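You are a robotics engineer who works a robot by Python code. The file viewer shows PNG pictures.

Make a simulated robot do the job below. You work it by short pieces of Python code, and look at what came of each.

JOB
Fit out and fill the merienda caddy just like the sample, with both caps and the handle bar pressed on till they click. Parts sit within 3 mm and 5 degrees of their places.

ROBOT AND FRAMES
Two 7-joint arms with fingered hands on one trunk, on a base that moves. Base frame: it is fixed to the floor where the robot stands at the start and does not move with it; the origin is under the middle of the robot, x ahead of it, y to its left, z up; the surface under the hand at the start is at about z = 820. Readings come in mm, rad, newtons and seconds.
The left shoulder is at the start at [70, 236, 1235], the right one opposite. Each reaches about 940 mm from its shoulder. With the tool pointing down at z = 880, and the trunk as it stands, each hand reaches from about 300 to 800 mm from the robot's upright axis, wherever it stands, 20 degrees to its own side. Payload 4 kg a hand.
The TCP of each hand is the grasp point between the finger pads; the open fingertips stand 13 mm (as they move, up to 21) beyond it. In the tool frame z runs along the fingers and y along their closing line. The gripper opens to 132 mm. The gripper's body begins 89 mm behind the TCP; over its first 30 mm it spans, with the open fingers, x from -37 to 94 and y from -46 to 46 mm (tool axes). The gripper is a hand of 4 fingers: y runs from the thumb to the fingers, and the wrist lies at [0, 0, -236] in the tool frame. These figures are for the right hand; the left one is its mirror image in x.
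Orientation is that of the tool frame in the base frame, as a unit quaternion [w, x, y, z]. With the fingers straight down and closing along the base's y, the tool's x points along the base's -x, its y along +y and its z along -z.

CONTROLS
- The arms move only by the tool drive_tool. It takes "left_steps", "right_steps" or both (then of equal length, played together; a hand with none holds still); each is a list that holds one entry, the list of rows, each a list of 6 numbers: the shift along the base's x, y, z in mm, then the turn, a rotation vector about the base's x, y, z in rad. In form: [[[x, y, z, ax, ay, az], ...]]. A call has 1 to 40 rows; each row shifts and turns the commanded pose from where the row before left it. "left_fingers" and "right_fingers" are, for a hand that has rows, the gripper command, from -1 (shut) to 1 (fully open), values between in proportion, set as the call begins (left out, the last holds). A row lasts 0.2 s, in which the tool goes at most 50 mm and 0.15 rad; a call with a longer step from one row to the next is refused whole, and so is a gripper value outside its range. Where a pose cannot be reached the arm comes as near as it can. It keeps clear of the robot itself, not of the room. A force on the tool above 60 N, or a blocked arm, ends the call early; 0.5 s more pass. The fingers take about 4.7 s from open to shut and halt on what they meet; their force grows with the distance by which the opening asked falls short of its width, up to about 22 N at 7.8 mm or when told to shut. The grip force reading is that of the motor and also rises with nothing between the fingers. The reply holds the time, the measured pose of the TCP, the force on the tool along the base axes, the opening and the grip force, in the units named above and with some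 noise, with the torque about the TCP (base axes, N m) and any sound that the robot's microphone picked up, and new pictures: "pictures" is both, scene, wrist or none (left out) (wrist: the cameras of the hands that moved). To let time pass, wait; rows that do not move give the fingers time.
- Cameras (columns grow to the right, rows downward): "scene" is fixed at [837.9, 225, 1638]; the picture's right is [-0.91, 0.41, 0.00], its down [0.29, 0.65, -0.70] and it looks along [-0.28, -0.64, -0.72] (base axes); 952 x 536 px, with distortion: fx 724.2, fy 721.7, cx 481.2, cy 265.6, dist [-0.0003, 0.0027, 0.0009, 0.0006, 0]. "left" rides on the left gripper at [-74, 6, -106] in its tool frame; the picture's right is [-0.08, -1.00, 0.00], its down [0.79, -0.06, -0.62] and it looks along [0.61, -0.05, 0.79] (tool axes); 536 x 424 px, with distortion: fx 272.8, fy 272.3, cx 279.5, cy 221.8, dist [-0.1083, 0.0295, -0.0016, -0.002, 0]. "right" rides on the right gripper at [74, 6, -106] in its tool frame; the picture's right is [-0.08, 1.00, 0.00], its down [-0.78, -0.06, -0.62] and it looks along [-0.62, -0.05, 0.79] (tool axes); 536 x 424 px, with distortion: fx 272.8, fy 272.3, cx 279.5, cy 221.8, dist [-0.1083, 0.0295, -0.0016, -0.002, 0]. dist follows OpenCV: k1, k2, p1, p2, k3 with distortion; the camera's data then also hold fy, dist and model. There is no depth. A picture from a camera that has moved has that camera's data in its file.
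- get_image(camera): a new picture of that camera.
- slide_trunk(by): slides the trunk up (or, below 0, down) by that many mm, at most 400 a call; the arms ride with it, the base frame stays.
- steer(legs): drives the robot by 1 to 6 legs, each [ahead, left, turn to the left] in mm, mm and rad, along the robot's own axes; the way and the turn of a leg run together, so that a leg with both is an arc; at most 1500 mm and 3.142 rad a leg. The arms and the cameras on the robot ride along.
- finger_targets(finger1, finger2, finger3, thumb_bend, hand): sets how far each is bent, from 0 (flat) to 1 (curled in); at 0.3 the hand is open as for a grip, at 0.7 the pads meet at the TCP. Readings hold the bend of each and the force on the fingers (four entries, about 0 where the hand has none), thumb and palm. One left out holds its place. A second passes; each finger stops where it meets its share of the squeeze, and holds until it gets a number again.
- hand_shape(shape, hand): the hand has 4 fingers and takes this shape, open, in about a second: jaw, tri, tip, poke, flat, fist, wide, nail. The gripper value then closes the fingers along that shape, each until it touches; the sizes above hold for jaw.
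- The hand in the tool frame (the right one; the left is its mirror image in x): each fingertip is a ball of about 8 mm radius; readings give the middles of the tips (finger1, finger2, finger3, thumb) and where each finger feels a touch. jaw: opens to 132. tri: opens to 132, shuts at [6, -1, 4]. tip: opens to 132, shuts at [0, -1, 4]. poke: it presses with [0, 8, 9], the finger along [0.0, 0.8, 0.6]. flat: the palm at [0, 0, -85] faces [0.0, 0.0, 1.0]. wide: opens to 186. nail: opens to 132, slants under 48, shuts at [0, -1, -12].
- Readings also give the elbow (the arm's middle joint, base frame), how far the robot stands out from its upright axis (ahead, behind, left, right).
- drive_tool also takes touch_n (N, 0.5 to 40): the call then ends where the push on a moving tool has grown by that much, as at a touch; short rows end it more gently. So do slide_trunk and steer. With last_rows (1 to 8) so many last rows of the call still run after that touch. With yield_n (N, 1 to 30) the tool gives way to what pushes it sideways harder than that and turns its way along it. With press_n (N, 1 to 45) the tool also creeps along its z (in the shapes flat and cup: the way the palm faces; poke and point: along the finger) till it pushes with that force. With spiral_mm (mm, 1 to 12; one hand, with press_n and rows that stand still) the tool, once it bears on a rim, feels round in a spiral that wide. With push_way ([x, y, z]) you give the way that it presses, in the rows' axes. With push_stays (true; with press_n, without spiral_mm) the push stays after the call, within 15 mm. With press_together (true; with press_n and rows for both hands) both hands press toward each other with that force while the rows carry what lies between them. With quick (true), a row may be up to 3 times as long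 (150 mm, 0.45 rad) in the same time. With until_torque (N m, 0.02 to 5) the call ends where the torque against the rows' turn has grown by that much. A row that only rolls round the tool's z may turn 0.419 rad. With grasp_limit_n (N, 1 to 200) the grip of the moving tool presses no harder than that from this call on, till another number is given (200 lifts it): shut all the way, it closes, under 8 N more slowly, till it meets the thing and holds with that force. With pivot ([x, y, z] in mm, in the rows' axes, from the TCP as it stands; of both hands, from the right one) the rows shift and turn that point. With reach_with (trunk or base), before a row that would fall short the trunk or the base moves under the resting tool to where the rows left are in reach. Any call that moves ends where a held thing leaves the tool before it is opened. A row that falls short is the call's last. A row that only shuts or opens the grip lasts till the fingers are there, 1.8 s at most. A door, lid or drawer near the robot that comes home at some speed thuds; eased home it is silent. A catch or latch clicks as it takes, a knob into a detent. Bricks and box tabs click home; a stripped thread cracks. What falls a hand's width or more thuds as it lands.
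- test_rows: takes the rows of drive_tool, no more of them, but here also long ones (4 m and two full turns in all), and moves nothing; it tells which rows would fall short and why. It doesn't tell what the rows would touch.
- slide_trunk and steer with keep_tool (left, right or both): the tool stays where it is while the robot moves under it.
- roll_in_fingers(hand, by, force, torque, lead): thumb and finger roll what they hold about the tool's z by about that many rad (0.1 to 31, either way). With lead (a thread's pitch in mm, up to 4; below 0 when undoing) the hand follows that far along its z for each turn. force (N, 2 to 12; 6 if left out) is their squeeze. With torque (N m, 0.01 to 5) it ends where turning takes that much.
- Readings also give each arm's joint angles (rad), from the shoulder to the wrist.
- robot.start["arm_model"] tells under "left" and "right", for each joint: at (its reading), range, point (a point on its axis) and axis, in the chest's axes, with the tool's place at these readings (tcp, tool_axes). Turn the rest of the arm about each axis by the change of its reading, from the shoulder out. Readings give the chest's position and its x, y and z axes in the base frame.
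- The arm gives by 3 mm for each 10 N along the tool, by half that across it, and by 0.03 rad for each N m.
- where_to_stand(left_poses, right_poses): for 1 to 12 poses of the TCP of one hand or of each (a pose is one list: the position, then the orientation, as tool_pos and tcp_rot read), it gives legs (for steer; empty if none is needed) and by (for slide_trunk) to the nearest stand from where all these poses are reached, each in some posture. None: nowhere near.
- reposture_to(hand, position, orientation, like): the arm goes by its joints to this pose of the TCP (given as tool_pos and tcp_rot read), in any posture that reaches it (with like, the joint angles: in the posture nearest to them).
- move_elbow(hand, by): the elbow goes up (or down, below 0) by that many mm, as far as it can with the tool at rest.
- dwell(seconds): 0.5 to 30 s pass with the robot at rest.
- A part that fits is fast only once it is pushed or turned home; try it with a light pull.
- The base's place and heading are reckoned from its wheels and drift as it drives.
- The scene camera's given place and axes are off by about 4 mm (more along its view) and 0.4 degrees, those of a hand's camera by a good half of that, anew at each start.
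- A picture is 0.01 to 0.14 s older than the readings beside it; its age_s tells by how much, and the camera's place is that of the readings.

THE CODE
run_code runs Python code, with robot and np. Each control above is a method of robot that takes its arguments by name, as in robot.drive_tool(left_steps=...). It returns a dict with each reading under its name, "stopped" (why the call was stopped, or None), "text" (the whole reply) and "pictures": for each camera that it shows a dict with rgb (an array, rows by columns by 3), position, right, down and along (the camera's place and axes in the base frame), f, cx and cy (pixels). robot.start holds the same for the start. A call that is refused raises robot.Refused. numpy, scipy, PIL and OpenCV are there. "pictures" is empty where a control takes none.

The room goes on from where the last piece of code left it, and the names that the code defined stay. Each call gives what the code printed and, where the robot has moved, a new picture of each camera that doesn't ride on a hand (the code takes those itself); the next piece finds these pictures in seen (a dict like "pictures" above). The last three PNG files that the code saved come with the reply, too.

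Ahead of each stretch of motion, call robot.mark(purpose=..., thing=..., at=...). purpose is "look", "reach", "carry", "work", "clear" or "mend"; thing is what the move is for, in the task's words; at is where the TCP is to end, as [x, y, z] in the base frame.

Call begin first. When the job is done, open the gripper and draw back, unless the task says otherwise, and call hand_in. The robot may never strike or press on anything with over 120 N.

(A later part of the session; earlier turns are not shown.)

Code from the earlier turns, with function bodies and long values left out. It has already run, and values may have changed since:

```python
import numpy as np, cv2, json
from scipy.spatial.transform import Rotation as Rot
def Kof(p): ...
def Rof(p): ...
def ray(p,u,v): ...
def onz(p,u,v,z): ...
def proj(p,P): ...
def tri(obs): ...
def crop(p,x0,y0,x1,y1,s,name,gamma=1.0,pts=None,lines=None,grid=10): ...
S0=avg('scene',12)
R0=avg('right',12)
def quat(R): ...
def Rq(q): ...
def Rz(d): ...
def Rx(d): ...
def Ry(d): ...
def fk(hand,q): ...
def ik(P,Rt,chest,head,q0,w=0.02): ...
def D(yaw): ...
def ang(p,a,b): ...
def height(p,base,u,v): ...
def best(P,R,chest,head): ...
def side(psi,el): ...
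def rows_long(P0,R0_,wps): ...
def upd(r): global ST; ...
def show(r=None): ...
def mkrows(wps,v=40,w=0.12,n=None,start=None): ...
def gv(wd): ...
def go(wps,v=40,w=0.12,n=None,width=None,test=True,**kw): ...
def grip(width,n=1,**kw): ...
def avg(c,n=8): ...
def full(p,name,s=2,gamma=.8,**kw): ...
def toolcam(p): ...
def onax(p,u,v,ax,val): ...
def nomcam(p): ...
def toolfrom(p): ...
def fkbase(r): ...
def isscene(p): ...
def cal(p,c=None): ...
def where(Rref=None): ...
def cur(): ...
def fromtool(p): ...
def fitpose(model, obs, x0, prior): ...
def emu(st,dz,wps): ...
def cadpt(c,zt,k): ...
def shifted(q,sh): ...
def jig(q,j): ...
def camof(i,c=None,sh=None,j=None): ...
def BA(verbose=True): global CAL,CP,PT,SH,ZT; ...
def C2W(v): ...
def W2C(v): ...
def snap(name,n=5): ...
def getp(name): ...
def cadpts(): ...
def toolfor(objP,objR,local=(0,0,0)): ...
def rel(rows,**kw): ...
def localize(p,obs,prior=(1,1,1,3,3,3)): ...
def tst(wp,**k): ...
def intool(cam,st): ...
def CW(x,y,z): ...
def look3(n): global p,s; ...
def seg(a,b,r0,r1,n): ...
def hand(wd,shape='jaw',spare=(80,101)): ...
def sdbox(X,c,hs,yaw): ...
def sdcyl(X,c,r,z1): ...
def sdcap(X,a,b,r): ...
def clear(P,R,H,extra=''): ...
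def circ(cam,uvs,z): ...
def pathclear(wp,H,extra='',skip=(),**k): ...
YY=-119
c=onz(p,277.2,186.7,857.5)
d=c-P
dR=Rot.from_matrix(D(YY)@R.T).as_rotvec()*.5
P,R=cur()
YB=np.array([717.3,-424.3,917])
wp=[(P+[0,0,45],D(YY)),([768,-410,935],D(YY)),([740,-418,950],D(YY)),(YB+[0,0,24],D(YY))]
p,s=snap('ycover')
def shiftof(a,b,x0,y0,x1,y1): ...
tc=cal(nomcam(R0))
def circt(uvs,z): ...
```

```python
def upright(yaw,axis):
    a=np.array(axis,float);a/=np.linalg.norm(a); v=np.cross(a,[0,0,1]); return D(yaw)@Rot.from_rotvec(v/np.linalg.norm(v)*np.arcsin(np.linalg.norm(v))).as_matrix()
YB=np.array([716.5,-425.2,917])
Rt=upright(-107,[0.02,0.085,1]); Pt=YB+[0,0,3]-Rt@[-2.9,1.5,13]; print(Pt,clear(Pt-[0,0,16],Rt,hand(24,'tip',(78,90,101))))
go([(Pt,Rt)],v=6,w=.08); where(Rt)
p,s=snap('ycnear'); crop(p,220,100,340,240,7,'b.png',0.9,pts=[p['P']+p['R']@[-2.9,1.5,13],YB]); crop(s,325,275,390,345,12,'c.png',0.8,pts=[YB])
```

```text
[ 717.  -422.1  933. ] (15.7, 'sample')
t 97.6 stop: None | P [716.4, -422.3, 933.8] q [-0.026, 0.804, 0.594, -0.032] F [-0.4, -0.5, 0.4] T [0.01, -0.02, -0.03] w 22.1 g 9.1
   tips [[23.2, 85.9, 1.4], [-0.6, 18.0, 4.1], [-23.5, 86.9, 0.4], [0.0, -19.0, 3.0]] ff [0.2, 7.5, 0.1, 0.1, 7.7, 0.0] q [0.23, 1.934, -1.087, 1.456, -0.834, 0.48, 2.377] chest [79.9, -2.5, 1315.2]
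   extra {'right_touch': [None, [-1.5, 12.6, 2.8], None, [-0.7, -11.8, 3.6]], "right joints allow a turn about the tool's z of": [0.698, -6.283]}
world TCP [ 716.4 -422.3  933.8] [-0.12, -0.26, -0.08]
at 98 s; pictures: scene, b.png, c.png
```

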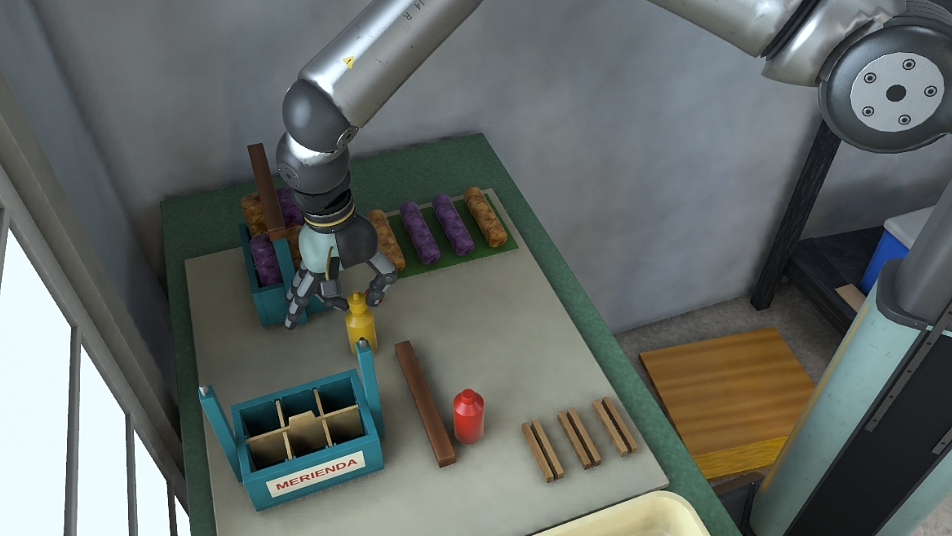

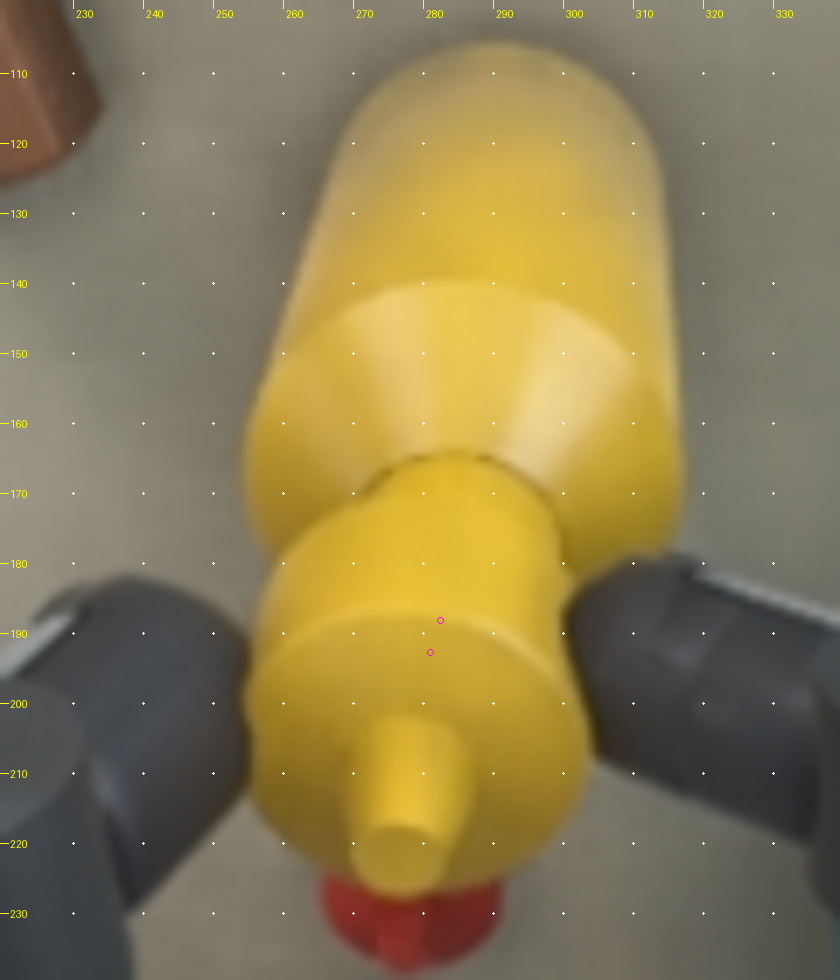

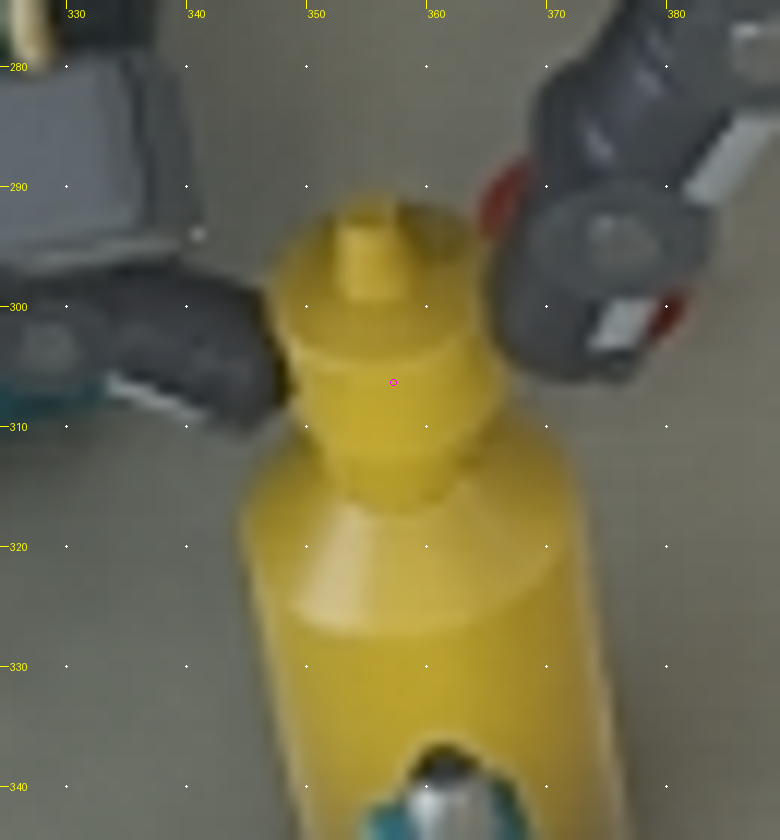

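```python
a=circ(p,[(271.5,170),(277,165.3),(284.5,163.5),(293,166),(299,172.5),(300,178)],905); b=circ(p,[(254.3,166),(258,153),(270,142.5),(286,139.5),(301,143),(313,153),(317.5,166),(315,177)],894.5)
cb=p['P']+p['R']@[-2.9,0.8,13]; d=b[:2]-cb[:2]; print(a,b,cb,d)
robot.mark(purpose='work',thing='yellow cap',at=[718,-422,919])
rel([[d[0]*.7,d[1]*.7,-1]]+[[0,0,-1.5]]*10,touch_n=4)
p,s=snap('yc1'); crop(p,220,100,340,240,7,'b.png',0.9,pts=[p['P']+p['R']@[-2.9,1.5,13],YB]); crop(s,325,275,390,345,12,'c.png',0.8,pts=[YB])
```

```text
[ 716.9 -425.7    8.7    0. ] [ 716.7 -425.9   19.     0.2] [ 715.2 -425.3  920.8] [ 1.5 -0.6]
t 100.2 stop: stopped in row 11 (right hand): the force on the tool changed by as much as was asked; the commanded pose now lies on the row's line, as far along as the tool got | P [719.0, -423.5, 921.7] q [-0.027, 0.804, 0.593, -0.031] F [-0.1, 0.5, 2.8] T [0.02, -0.03, -0.03] w 22.4 g 15.0
   tips [[23.2, 85.9, 1.4], [-0.4, 16.6, 3.4], [-23.5, 86.9, 0.4], [0.0, -19.0, 3.0]] ff [0.1, 12.5, 0.0, 0.0, 12.9, 0.0] q [0.22, 1.902, -1.086, 1.426, -0.831, 0.475, 2.368] chest [79.8, -2.3, 1315.2]
   extra {'right_touch': [None, [-0.8, 12.7, 4.3], None, [-0.9, -11.9, 3.4]], "right joints allow a turn about the tool's z of": [0.698, -6.283], 'stopped in row 11 (right hand)': "the force on the tool changed by as much as was asked; the commanded pose now lies on the row's line, as far along as the tool got"}
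at 100 s; pictures: scene, b.png, c.png
```

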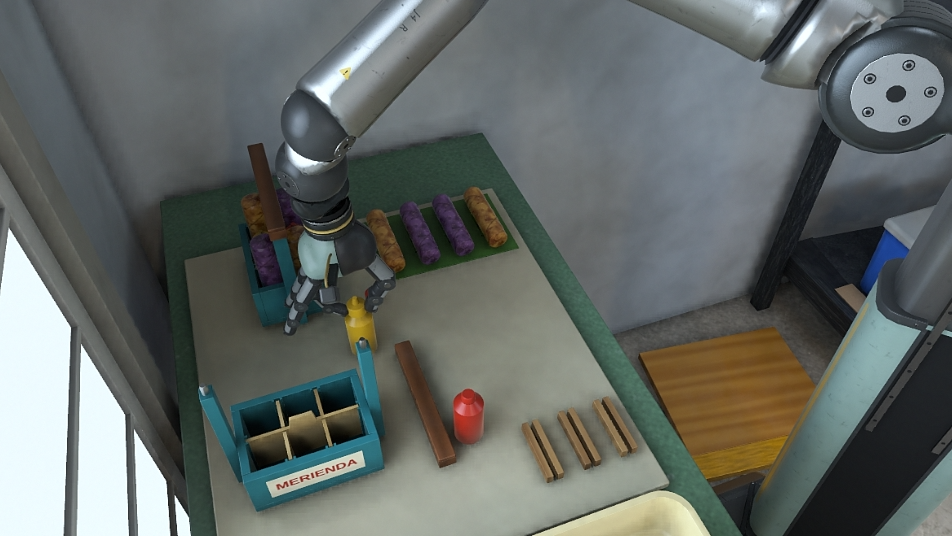

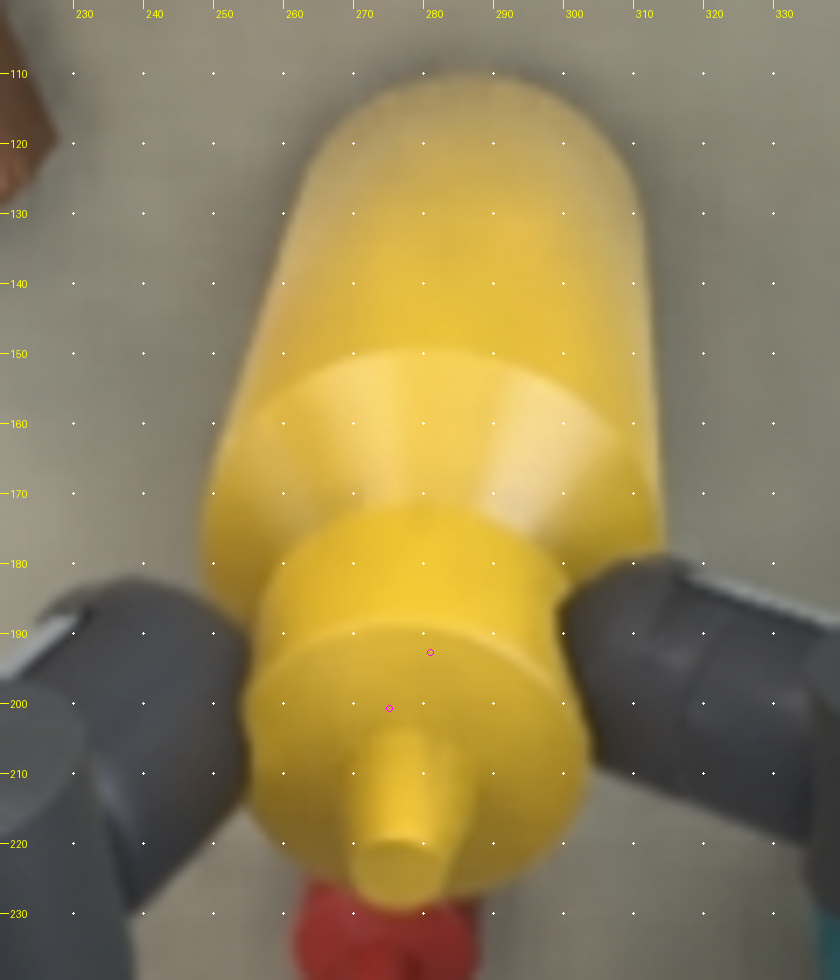

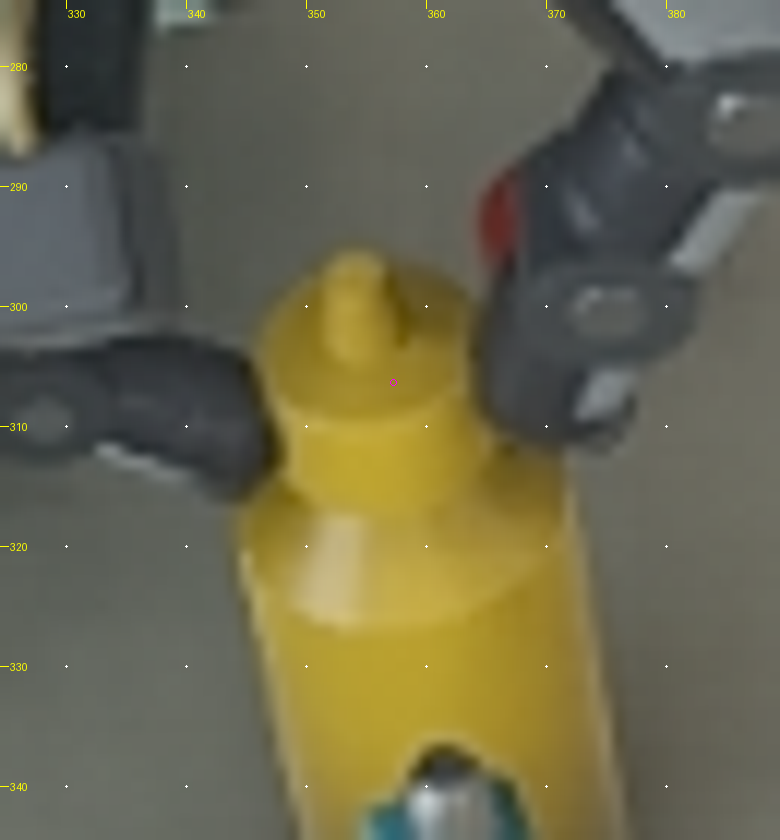

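```python
r=rel([[-0.5,0.2,-0.7]]+[[0,0,-1]]*7+[[0,0,0]]*2,touch_n=20)
print([l for l in r['text'].split('\n') if 'click' in l or 'sound' in l or 'heard' in l])
p,s=snap('yc2'); crop(p,220,100,340,240,7,'b.png',0.9,pts=[p['P']+p['R']@[-2.9,1.5,13],YB]); crop(s,325,275,390,345,12,'c.png',0.8,pts=[YB])
```

```text
t 102.4 stop: None | P [718.0, -423.3, 919.2] q [-0.024, 0.804, 0.594, -0.031] F [0.5, 1.0, 11.9] T [0.0, -0.04, 0.0] w 22.4 g 20.2
   tips [[23.1, 78.6, 3.7], [-0.4, 16.6, 3.4], [-23.5, 86.9, 0.4], [0.2, -17.8, 3.0]] ff [0.1, 18.9, 0.0, 0.0, 20.1, 0.0] q [0.22, 1.895, -1.089, 1.421, -0.826, 0.469, 2.37] chest [78.2, 0.2, 1315.1]
   extra {'right_mean force': [-0.46, 1.15, 11.63], 'right_touch': [None, [-1.5, 11.2, 3.5], None, [-0.8, -12.0, 1.7]], "right joints allow a turn about the tool's z of": [0.698, -6.283], 'heard': 'snap'}
['heard: snap']
at 102 s; pictures: scene, b.png, c.png
```

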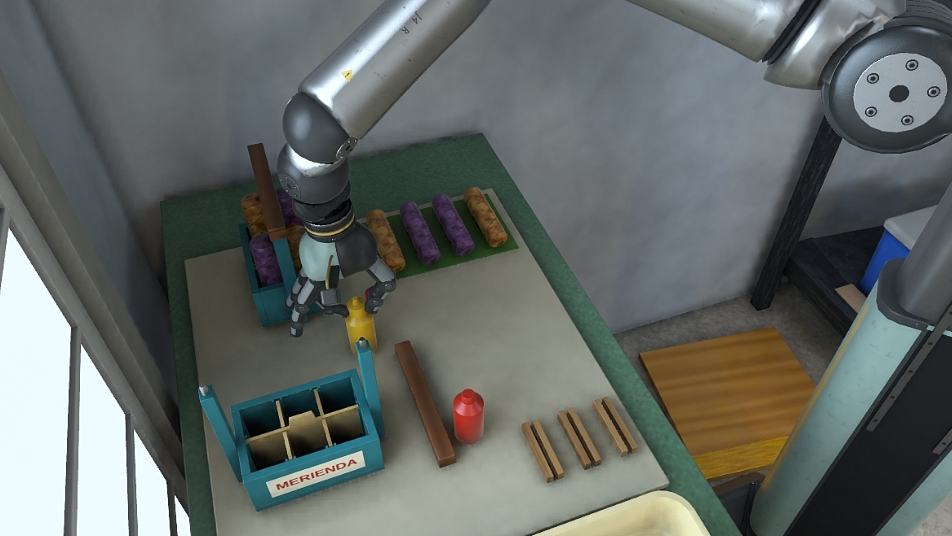

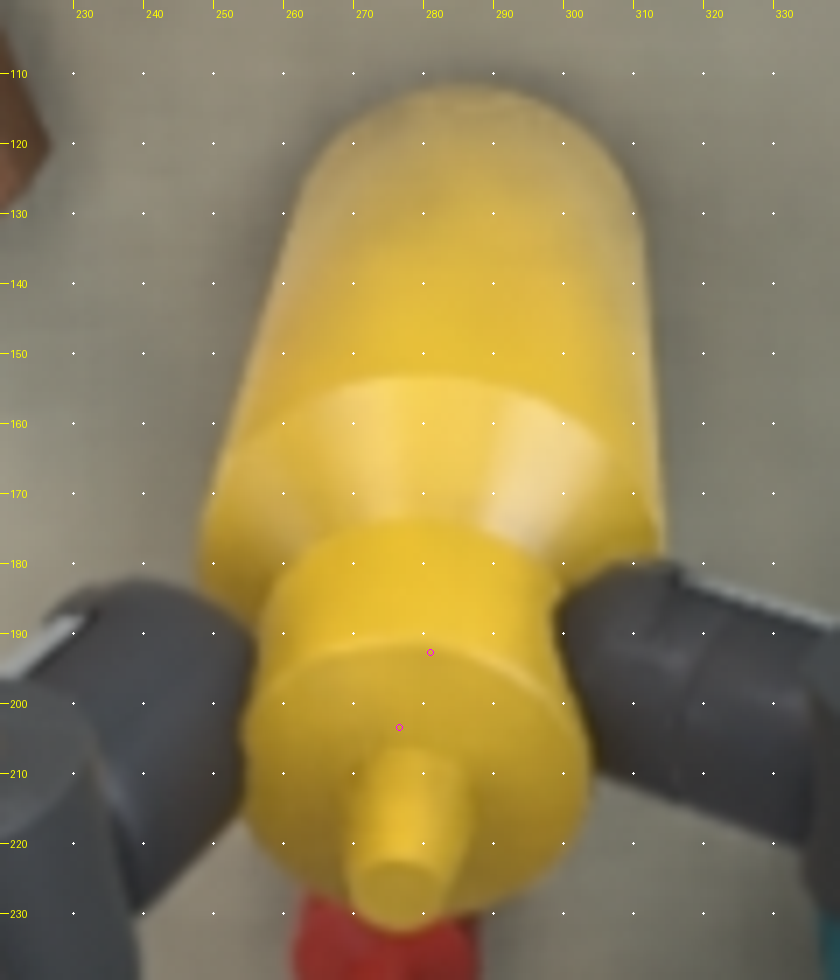

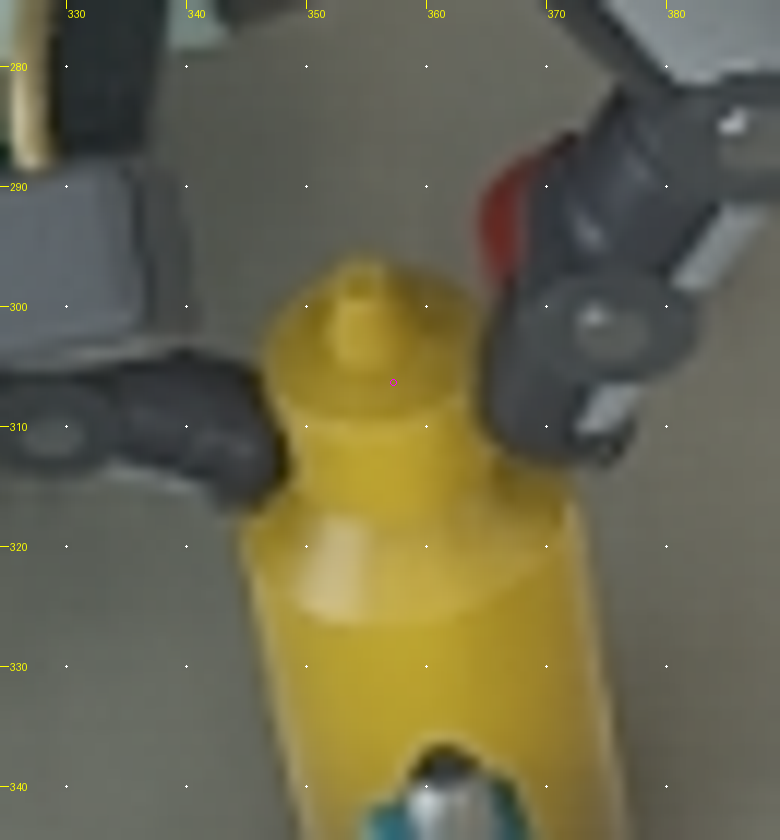

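```python
robot.mark(purpose='carry',thing='yellow bottle',at=[827,-312,930])
rel([[0,0,3],[0,0,4],[0,0,6],[0,0,10],[0,0,12]])
p,s=snap('yb1'); crop(p,220,100,340,240,6,'b.png',0.9); crop(s,315,255,400,365,8,'c.png',0.8)
P,R=cur()
wp=[([722,-419,985],R),([765,-395,1006],R),([848,-350,1004],R)]
HB=np.vstack([hand(24,'tip',(78,90))]+[[-3,0.07*z,z,19] for z in (30,50,68)])
print(tst(wp,v=30),pathclear(wp,HB,'r',v=30))
```

```text
t 103.9 stop: None | P [714.4, -423.4, 950.6] q [-0.027, 0.803, 0.594, -0.032] F [-0.1, 0.3, -1.4] T [-0.02, 0.02, -0.02] w 21.5 g 17.1
   tips [[22.6, 77.1, 3.2], [-0.1, 17.9, 4.5], [-23.5, 86.9, 0.4], [-0.3, -18.3, 3.1]] ff [0.0, 10.0, 0.0, 0.1, 9.5, 0.1] q [0.243, 1.965, -1.08, 1.468, -0.859, 0.499, 2.368] chest [80.3, -2.5, 1315.6]
   extra {'right_touch': [None, [-1.2, 13.5, 4.1], None, [-1.1, -12.3, 3.2]], "right joints allow a turn about the tool's z of": [0.698, -6.283]}
(9, 'every row is in reach') 15sample 16sample 20sample 32sample 41caddy 30caddy 20caddy 16caddy 15caddy
at 104 s; pictures: scene, b.png, c.png
```

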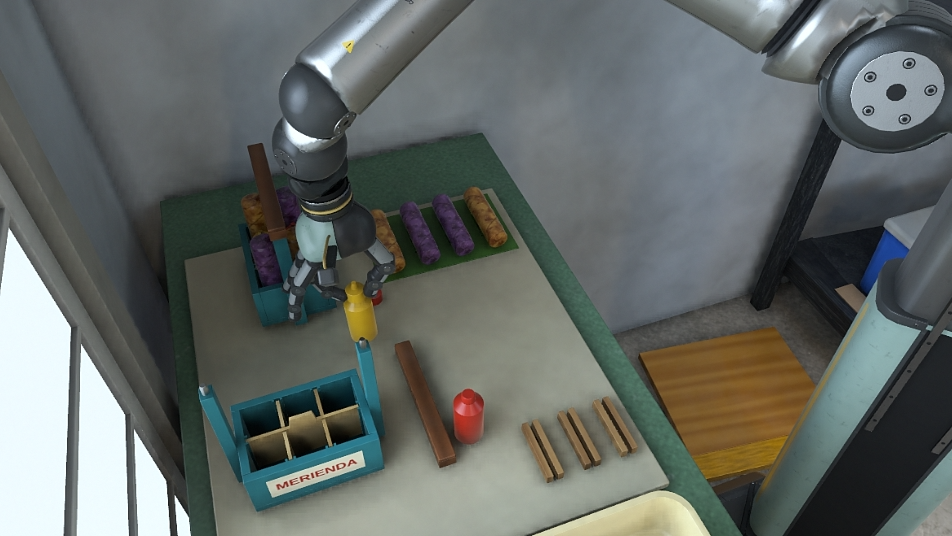

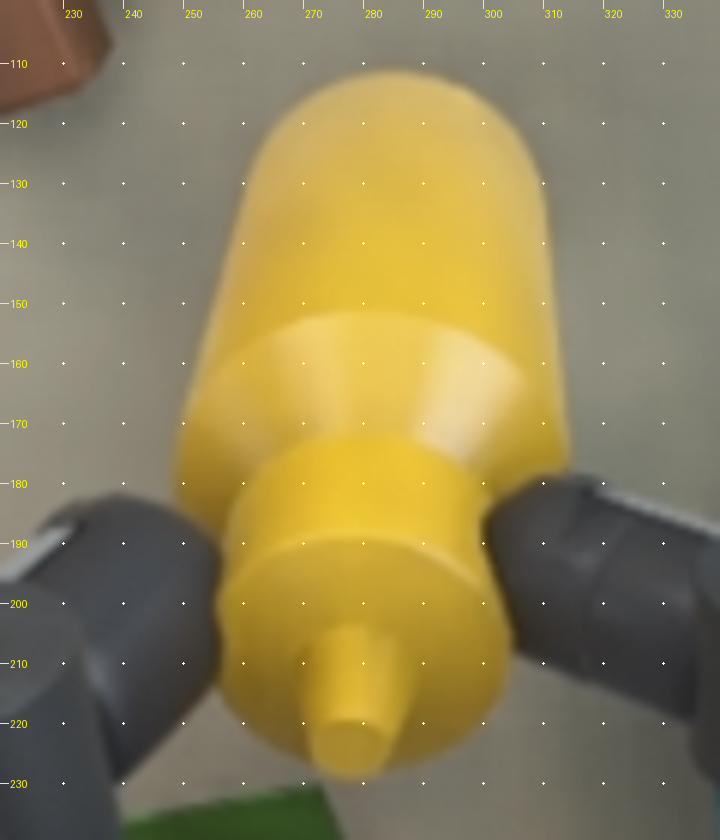

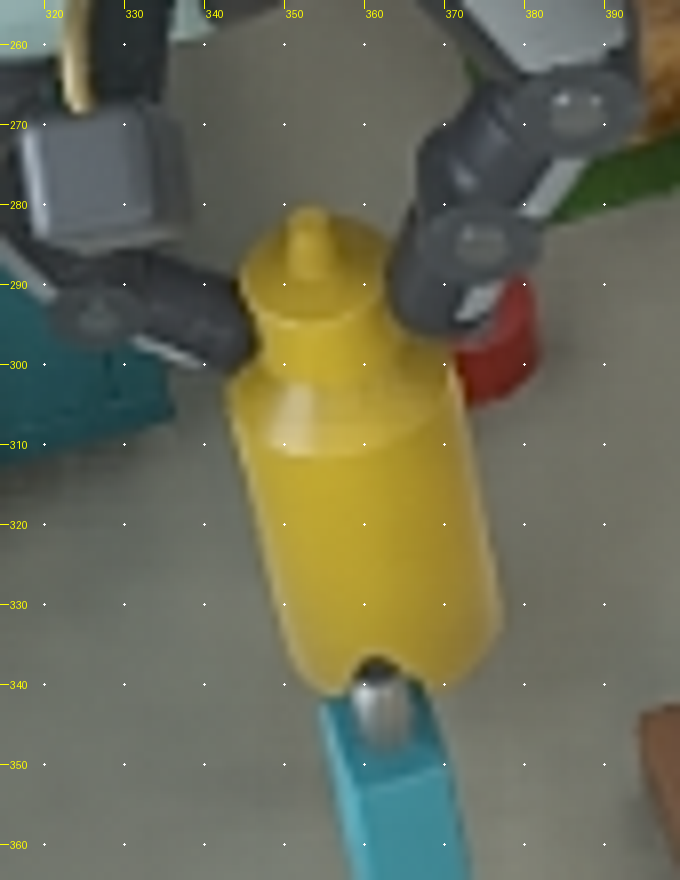

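```python
go(wp,v=30)
p,s=snap('yb2'); full(p,'a.png',pts=cadpts()); crop(p,200,200,380,370,6,'b.png',0.6); crop(s,215,280,375,470,5,'c.png',0.8,pts=cadpts())
```

```text
t 106.2 stop: None | P [850.9, -348.9, 1001.8] q [-0.027, 0.803, 0.594, -0.031] F [0.0, 0.1, -1.3] T [0.01, -0.03, 0.01] w 20.4 g 19.9
   tips [[22.6, 77.1, 3.2], [0.0, 17.4, 5.1], [-23.5, 86.9, 0.4], [-0.4, -17.6, 3.3]] ff [0.0, 17.2, 0.0, 0.0, 16.2, 0.1] q [-0.771, 2.025, -0.122, 0.958, -0.986, 0.82, 2.349] chest [80.0, -2.0, 1316.5]
   extra {'right_touch': [None, [-0.7, 12.7, 3.1], None, [-2.6, -11.5, 2.8]], "right joints allow a turn about the tool's z of": [1.047, -6.283]}
at 107 s; pictures: scene, a.png, b.png, c.png
```

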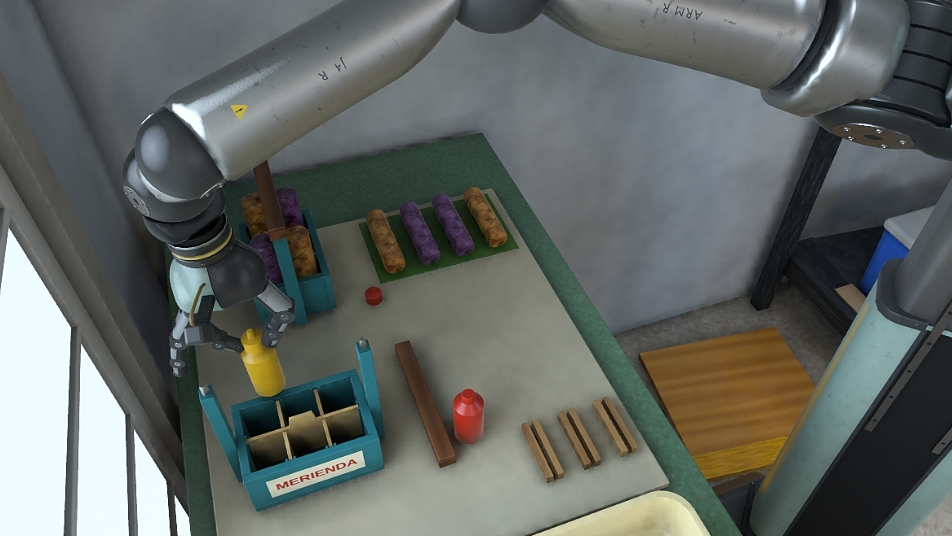

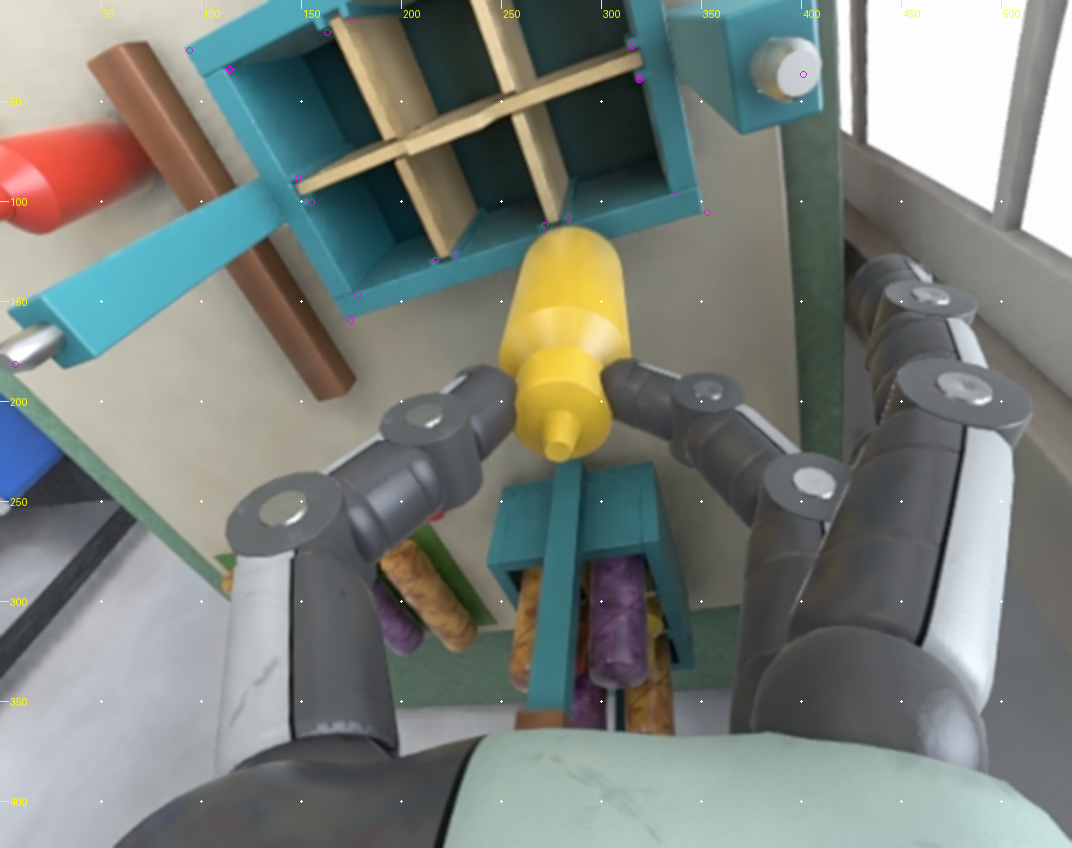

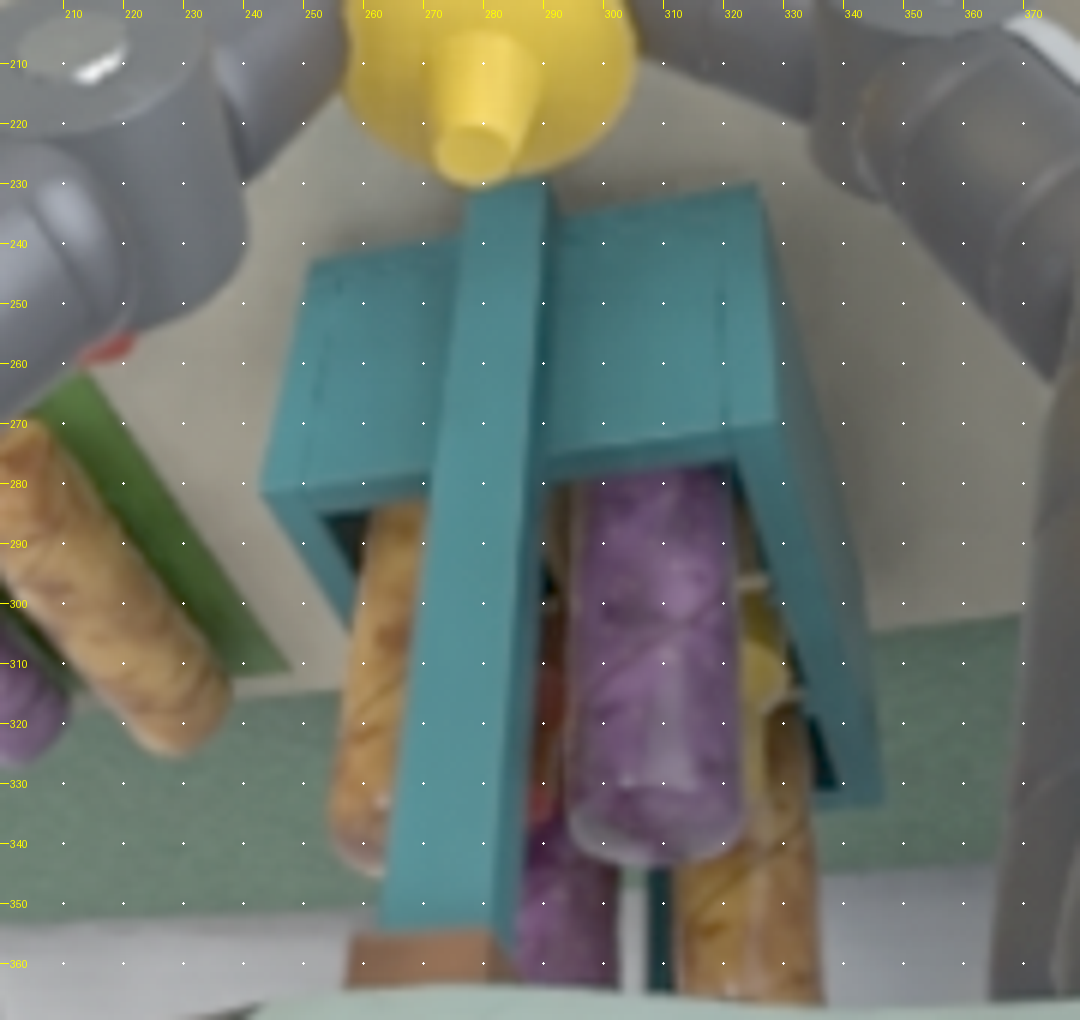

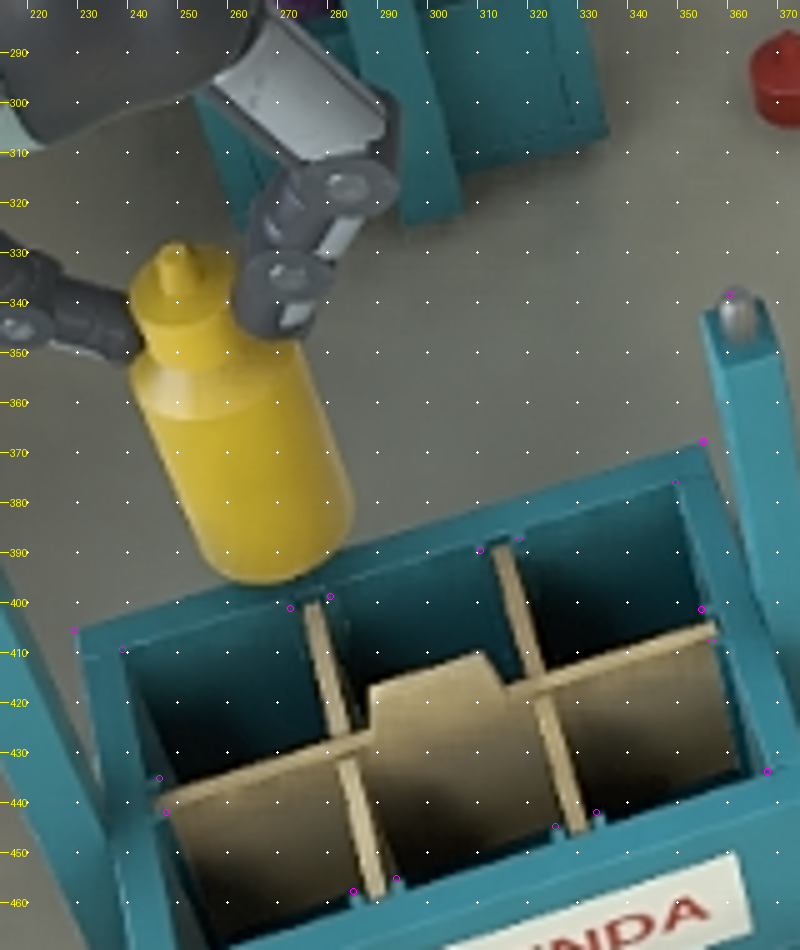

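```python
def edgefrom(cam,c,angs,chan,r0,r1):
    # strongest fall of a colour score along rays from c
    I=cv2.GaussianBlur(chan(cam['rgb'].astype(np.float32)),(0,0),.6); out=[]
    from scipy.ndimage import map_coordinates
    for a in np.radians(angs):
        rr=np.arange(r0,r1,.1); v=map_coordinates(I,[c[1]+rr*np.sin(a),c[0]+rr*np.cos(a)],order=3); k=np.argmin(np.gradient(v)); out.append((c[0]+rr[k]*np.cos(a),c[1]+rr[k]*np.sin(a)))
    return out
yel=lambda a:a[...,0]-a[...,2]; red=lambda a:a[...,0]-a[...,1]
e=edgefrom(p,(284.5,136),range(-160,-15,15),yel,18,31); print(np.round(e,1).tolist()); bb=circt(e,86.5); tp=onax(tc,278.3,225.5,2,-11.5); print(bb,tp)
bot=np.array([bb[0],bb[1],86.5]); ax=bot-tp; print(np.degrees(ax[:2]/ax[2]))
es=edgefrom(s,(269,383),range(-10,170,20),yel,9,20); print(circ(s,es,(p['P']+p['R']@bot)[2]),p['P']+p['R']@bot)
Rt=upright(-119,ax); Pt=CW(0,-23.3,909)-Rt@bot
print(clear(Pt-[0,0,66],Rt,hand(34,'tip',(77,90,101))))
wp=[(Pt+[3,-10,8],Rt),(Pt,Rt)]
go(wp,v=14,w=.07,grasp_limit_n=13); where(Rt); print(Pt)
p,s=snap('yb3'); crop(p,190,60,380,240,6,'b.png',0.7,pts=cadpts()+[CW(0,-23,900)]); crop(s,255,315,350,440,8,'c.png',0.8,pts=cadpts()+[CW(0,-23,900)])
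```

```text
[[262.1, 127.9], [265.2, 122.5], [269.6, 118.2], [274.9, 115.4], [280.5, 113.4], [286.5, 112.9], [292.5, 113.9], [298.3, 116.3], [303.5, 120.1], [307.2, 125.4]]
[-1.7  5.2 18.7] [ -5.2  -0.1 -11.5]
[2.  3.1]
[ 850.  -350.9   18.1    0.1] [ 848.1 -351.4  915.2]
(3.7, 'tab')
t 108.1 stop: None | P [828.9, -310.7, 995.1] q [-0.015, 0.861, 0.507, -0.034] F [0.9, 0.2, -0.5] T [0.04, 0.01, 0.02] w 21.1 g 13.3
   tips [[22.6, 77.1, 3.2], [0.0, 17.4, 5.1], [-23.5, 86.9, 0.4], [-0.4, -17.6, 3.3]] ff [0.0, 12.0, 0.0, 0.0, 11.4, 0.0] q [-0.569, 1.95, -0.073, 1.175, -1.122, 0.574, 2.601] chest [80.2, -1.7, 1316.5]
   extra {'right_touch': [None, [-1.1, 11.7, 4.2], None, [-2.4, -12.2, 2.7]], "right joints allow a turn about the tool's z of": [0.524, -6.283]}
world TCP [ 828.9 -310.7  995.1] [-0.22, 0.56, -0.01]
[ 827.9 -310.4  995.5]
at 108 s; pictures: scene, b.png, c.png
```

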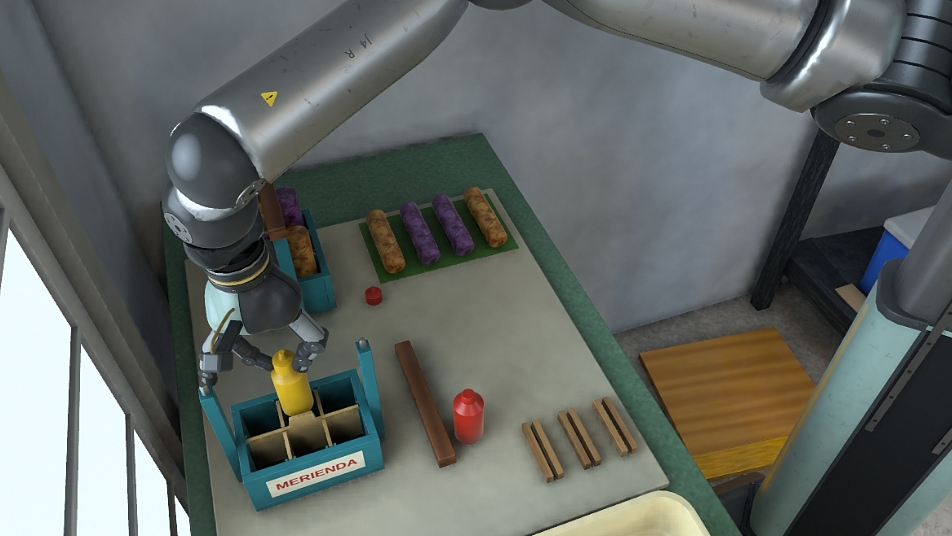

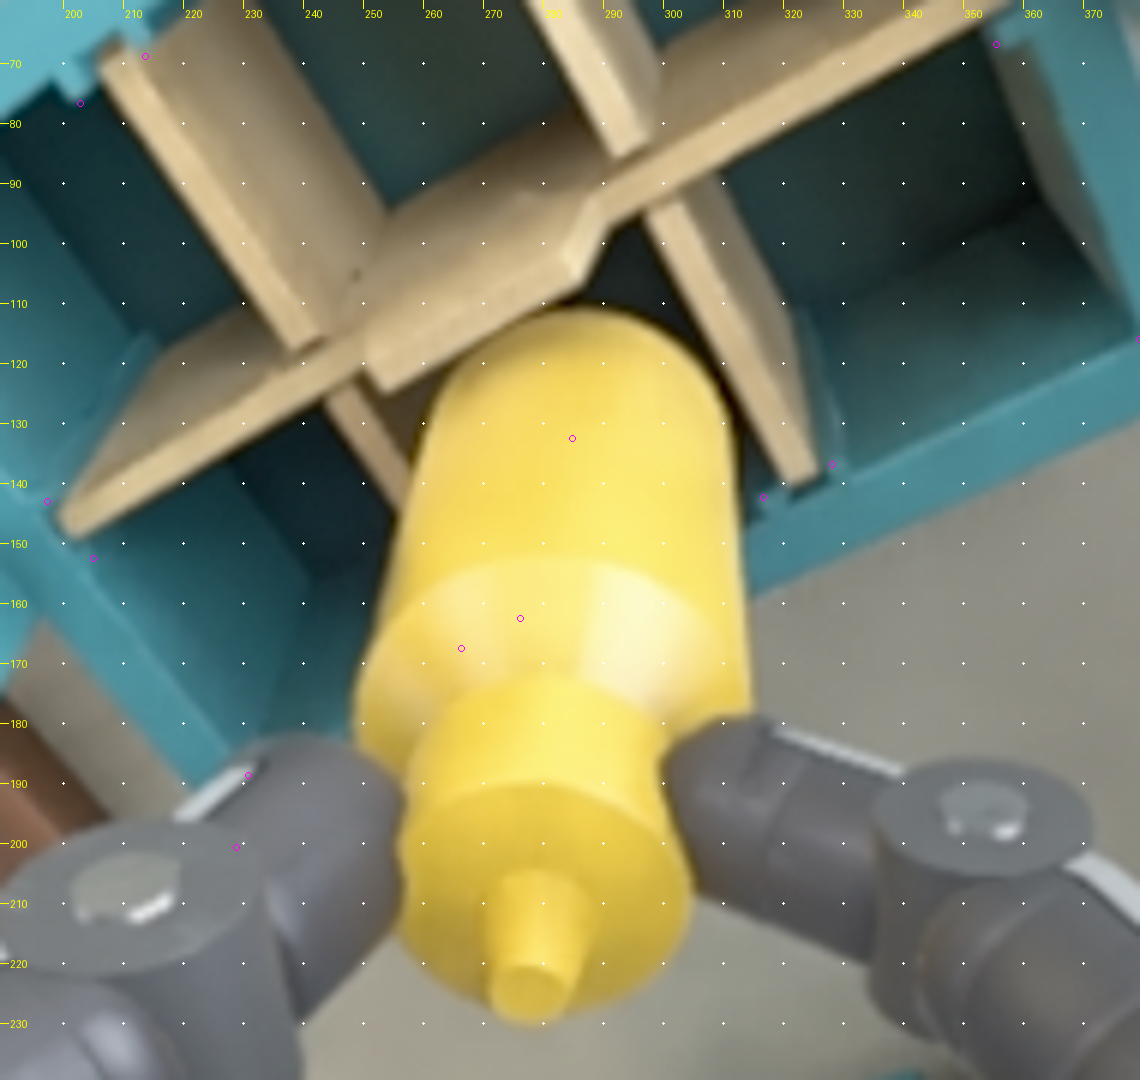

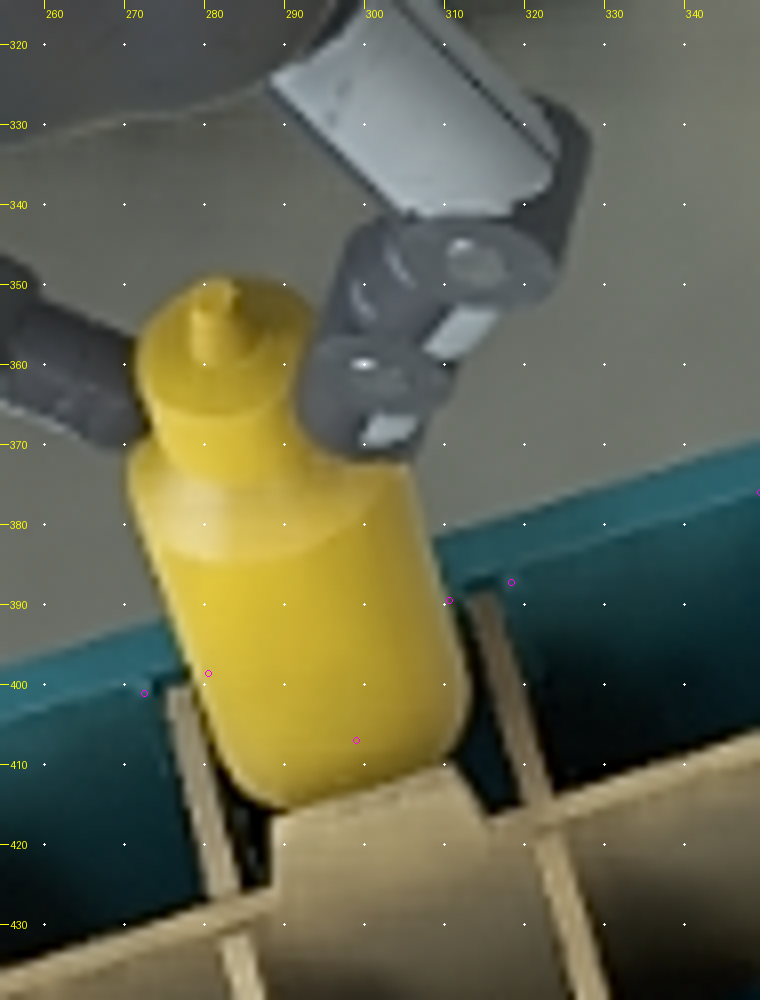

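```python
pj=localize(p,{('ry',1,-1,-1):(202.5,76),('ry',1,-1,1):(213.3,68.3),('ry',-1,1,-1):(316,142),('ry',-1,1,1):(327.3,136),('rx',1,-1):(355,65.5),('ti',-1,-1):(231,187.5)})
e=edgefrom(p,(285,134),[-165,-155,-145,-85,-70,-55,-40,-25],yel,18,31); bb=circt(e,86.5); bot=np.array([bb[0],bb[1],86.5]); B=pj['P']+pj['R']@bot; print(bb,W2C(B),W2C(pj['P']+pj['R']@tp))
es=edgefrom(s,(297,403),[-10,0,10,20,125,135,145,155],yel,9,20); cs=circ(s,es,B[2]); print(cs,W2C([cs[0],cs[1],B[2]]))
```

```text
jig [ 0.2 -0.5  0.8 -0.5  0.9 -0.9] res [-0.  -0.1 -0.1 -0.1  0.3 -0.5  0.3 -0.1 -0.2  0.5 -0.3  0.4]
[-0.9  5.9 18.9] [  1.3 -24.   75.7] [  1.4 -24.  174. ]
[ 826.6 -313.7   18.5    0.1] [  0.5 -22.1  75.7]
at 108 s; pictures: none, as the robot has not moved
```

```python
rel([[-0.6,0.1,-3],[0,0,-4],[0,0,-4]]+[[0,0,-5]]*9+[[0,0,-4]]+[[0,0,-2]]*6,touch_n=3.5)
p,s=snap('yb4'); crop(p,150,40,420,300,4,'b.png',0.7,pts=cadpts()); crop(s,225,345,380,470,6,'c.png',0.8,pts=cadpts())
print(clear(p['P'],p['R'],hand(32,'tip',(77,90,101))))
```

```text
t 112.0 stop: stopped in row 17 (right hand): the force on the tool changed by as much as was asked; the commanded pose now lies on the row's line, as far along as the tool got | P [825.4, -311.1, 932.0] q [-0.015, 0.862, 0.506, -0.029] F [0.0, 0.2, -0.3] T [-0.01, -0.04, -0.01] w 21.0 g 13.0
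   tips [[22.6, 77.1, 3.2], [0.0, 17.4, 5.1], [-23.5, 86.9, 0.4], [-0.4, -17.6, 3.3]] ff [0.0, 12.2, 0.0, 0.0, 11.5, 0.1] q [-0.778, 1.904, 0.028, 1.162, -0.972, 0.538, 2.669] chest [79.7, -1.8, 1316.5]
   extra {'right_touch': [None, [-0.7, 11.2, 4.2], None, [-2.2, -11.9, 2.7]], "right joints allow a turn about the tool's z of": [0.349, -6.283], 'stopped in row 17 (right hand)': "the force on the tool changed by as much as was asked; the commanded pose now lies on the row's line, as far along as the tool got"}
(6.9, 'tab')
at 112 s; pictures: scene, b.png, c.png
```

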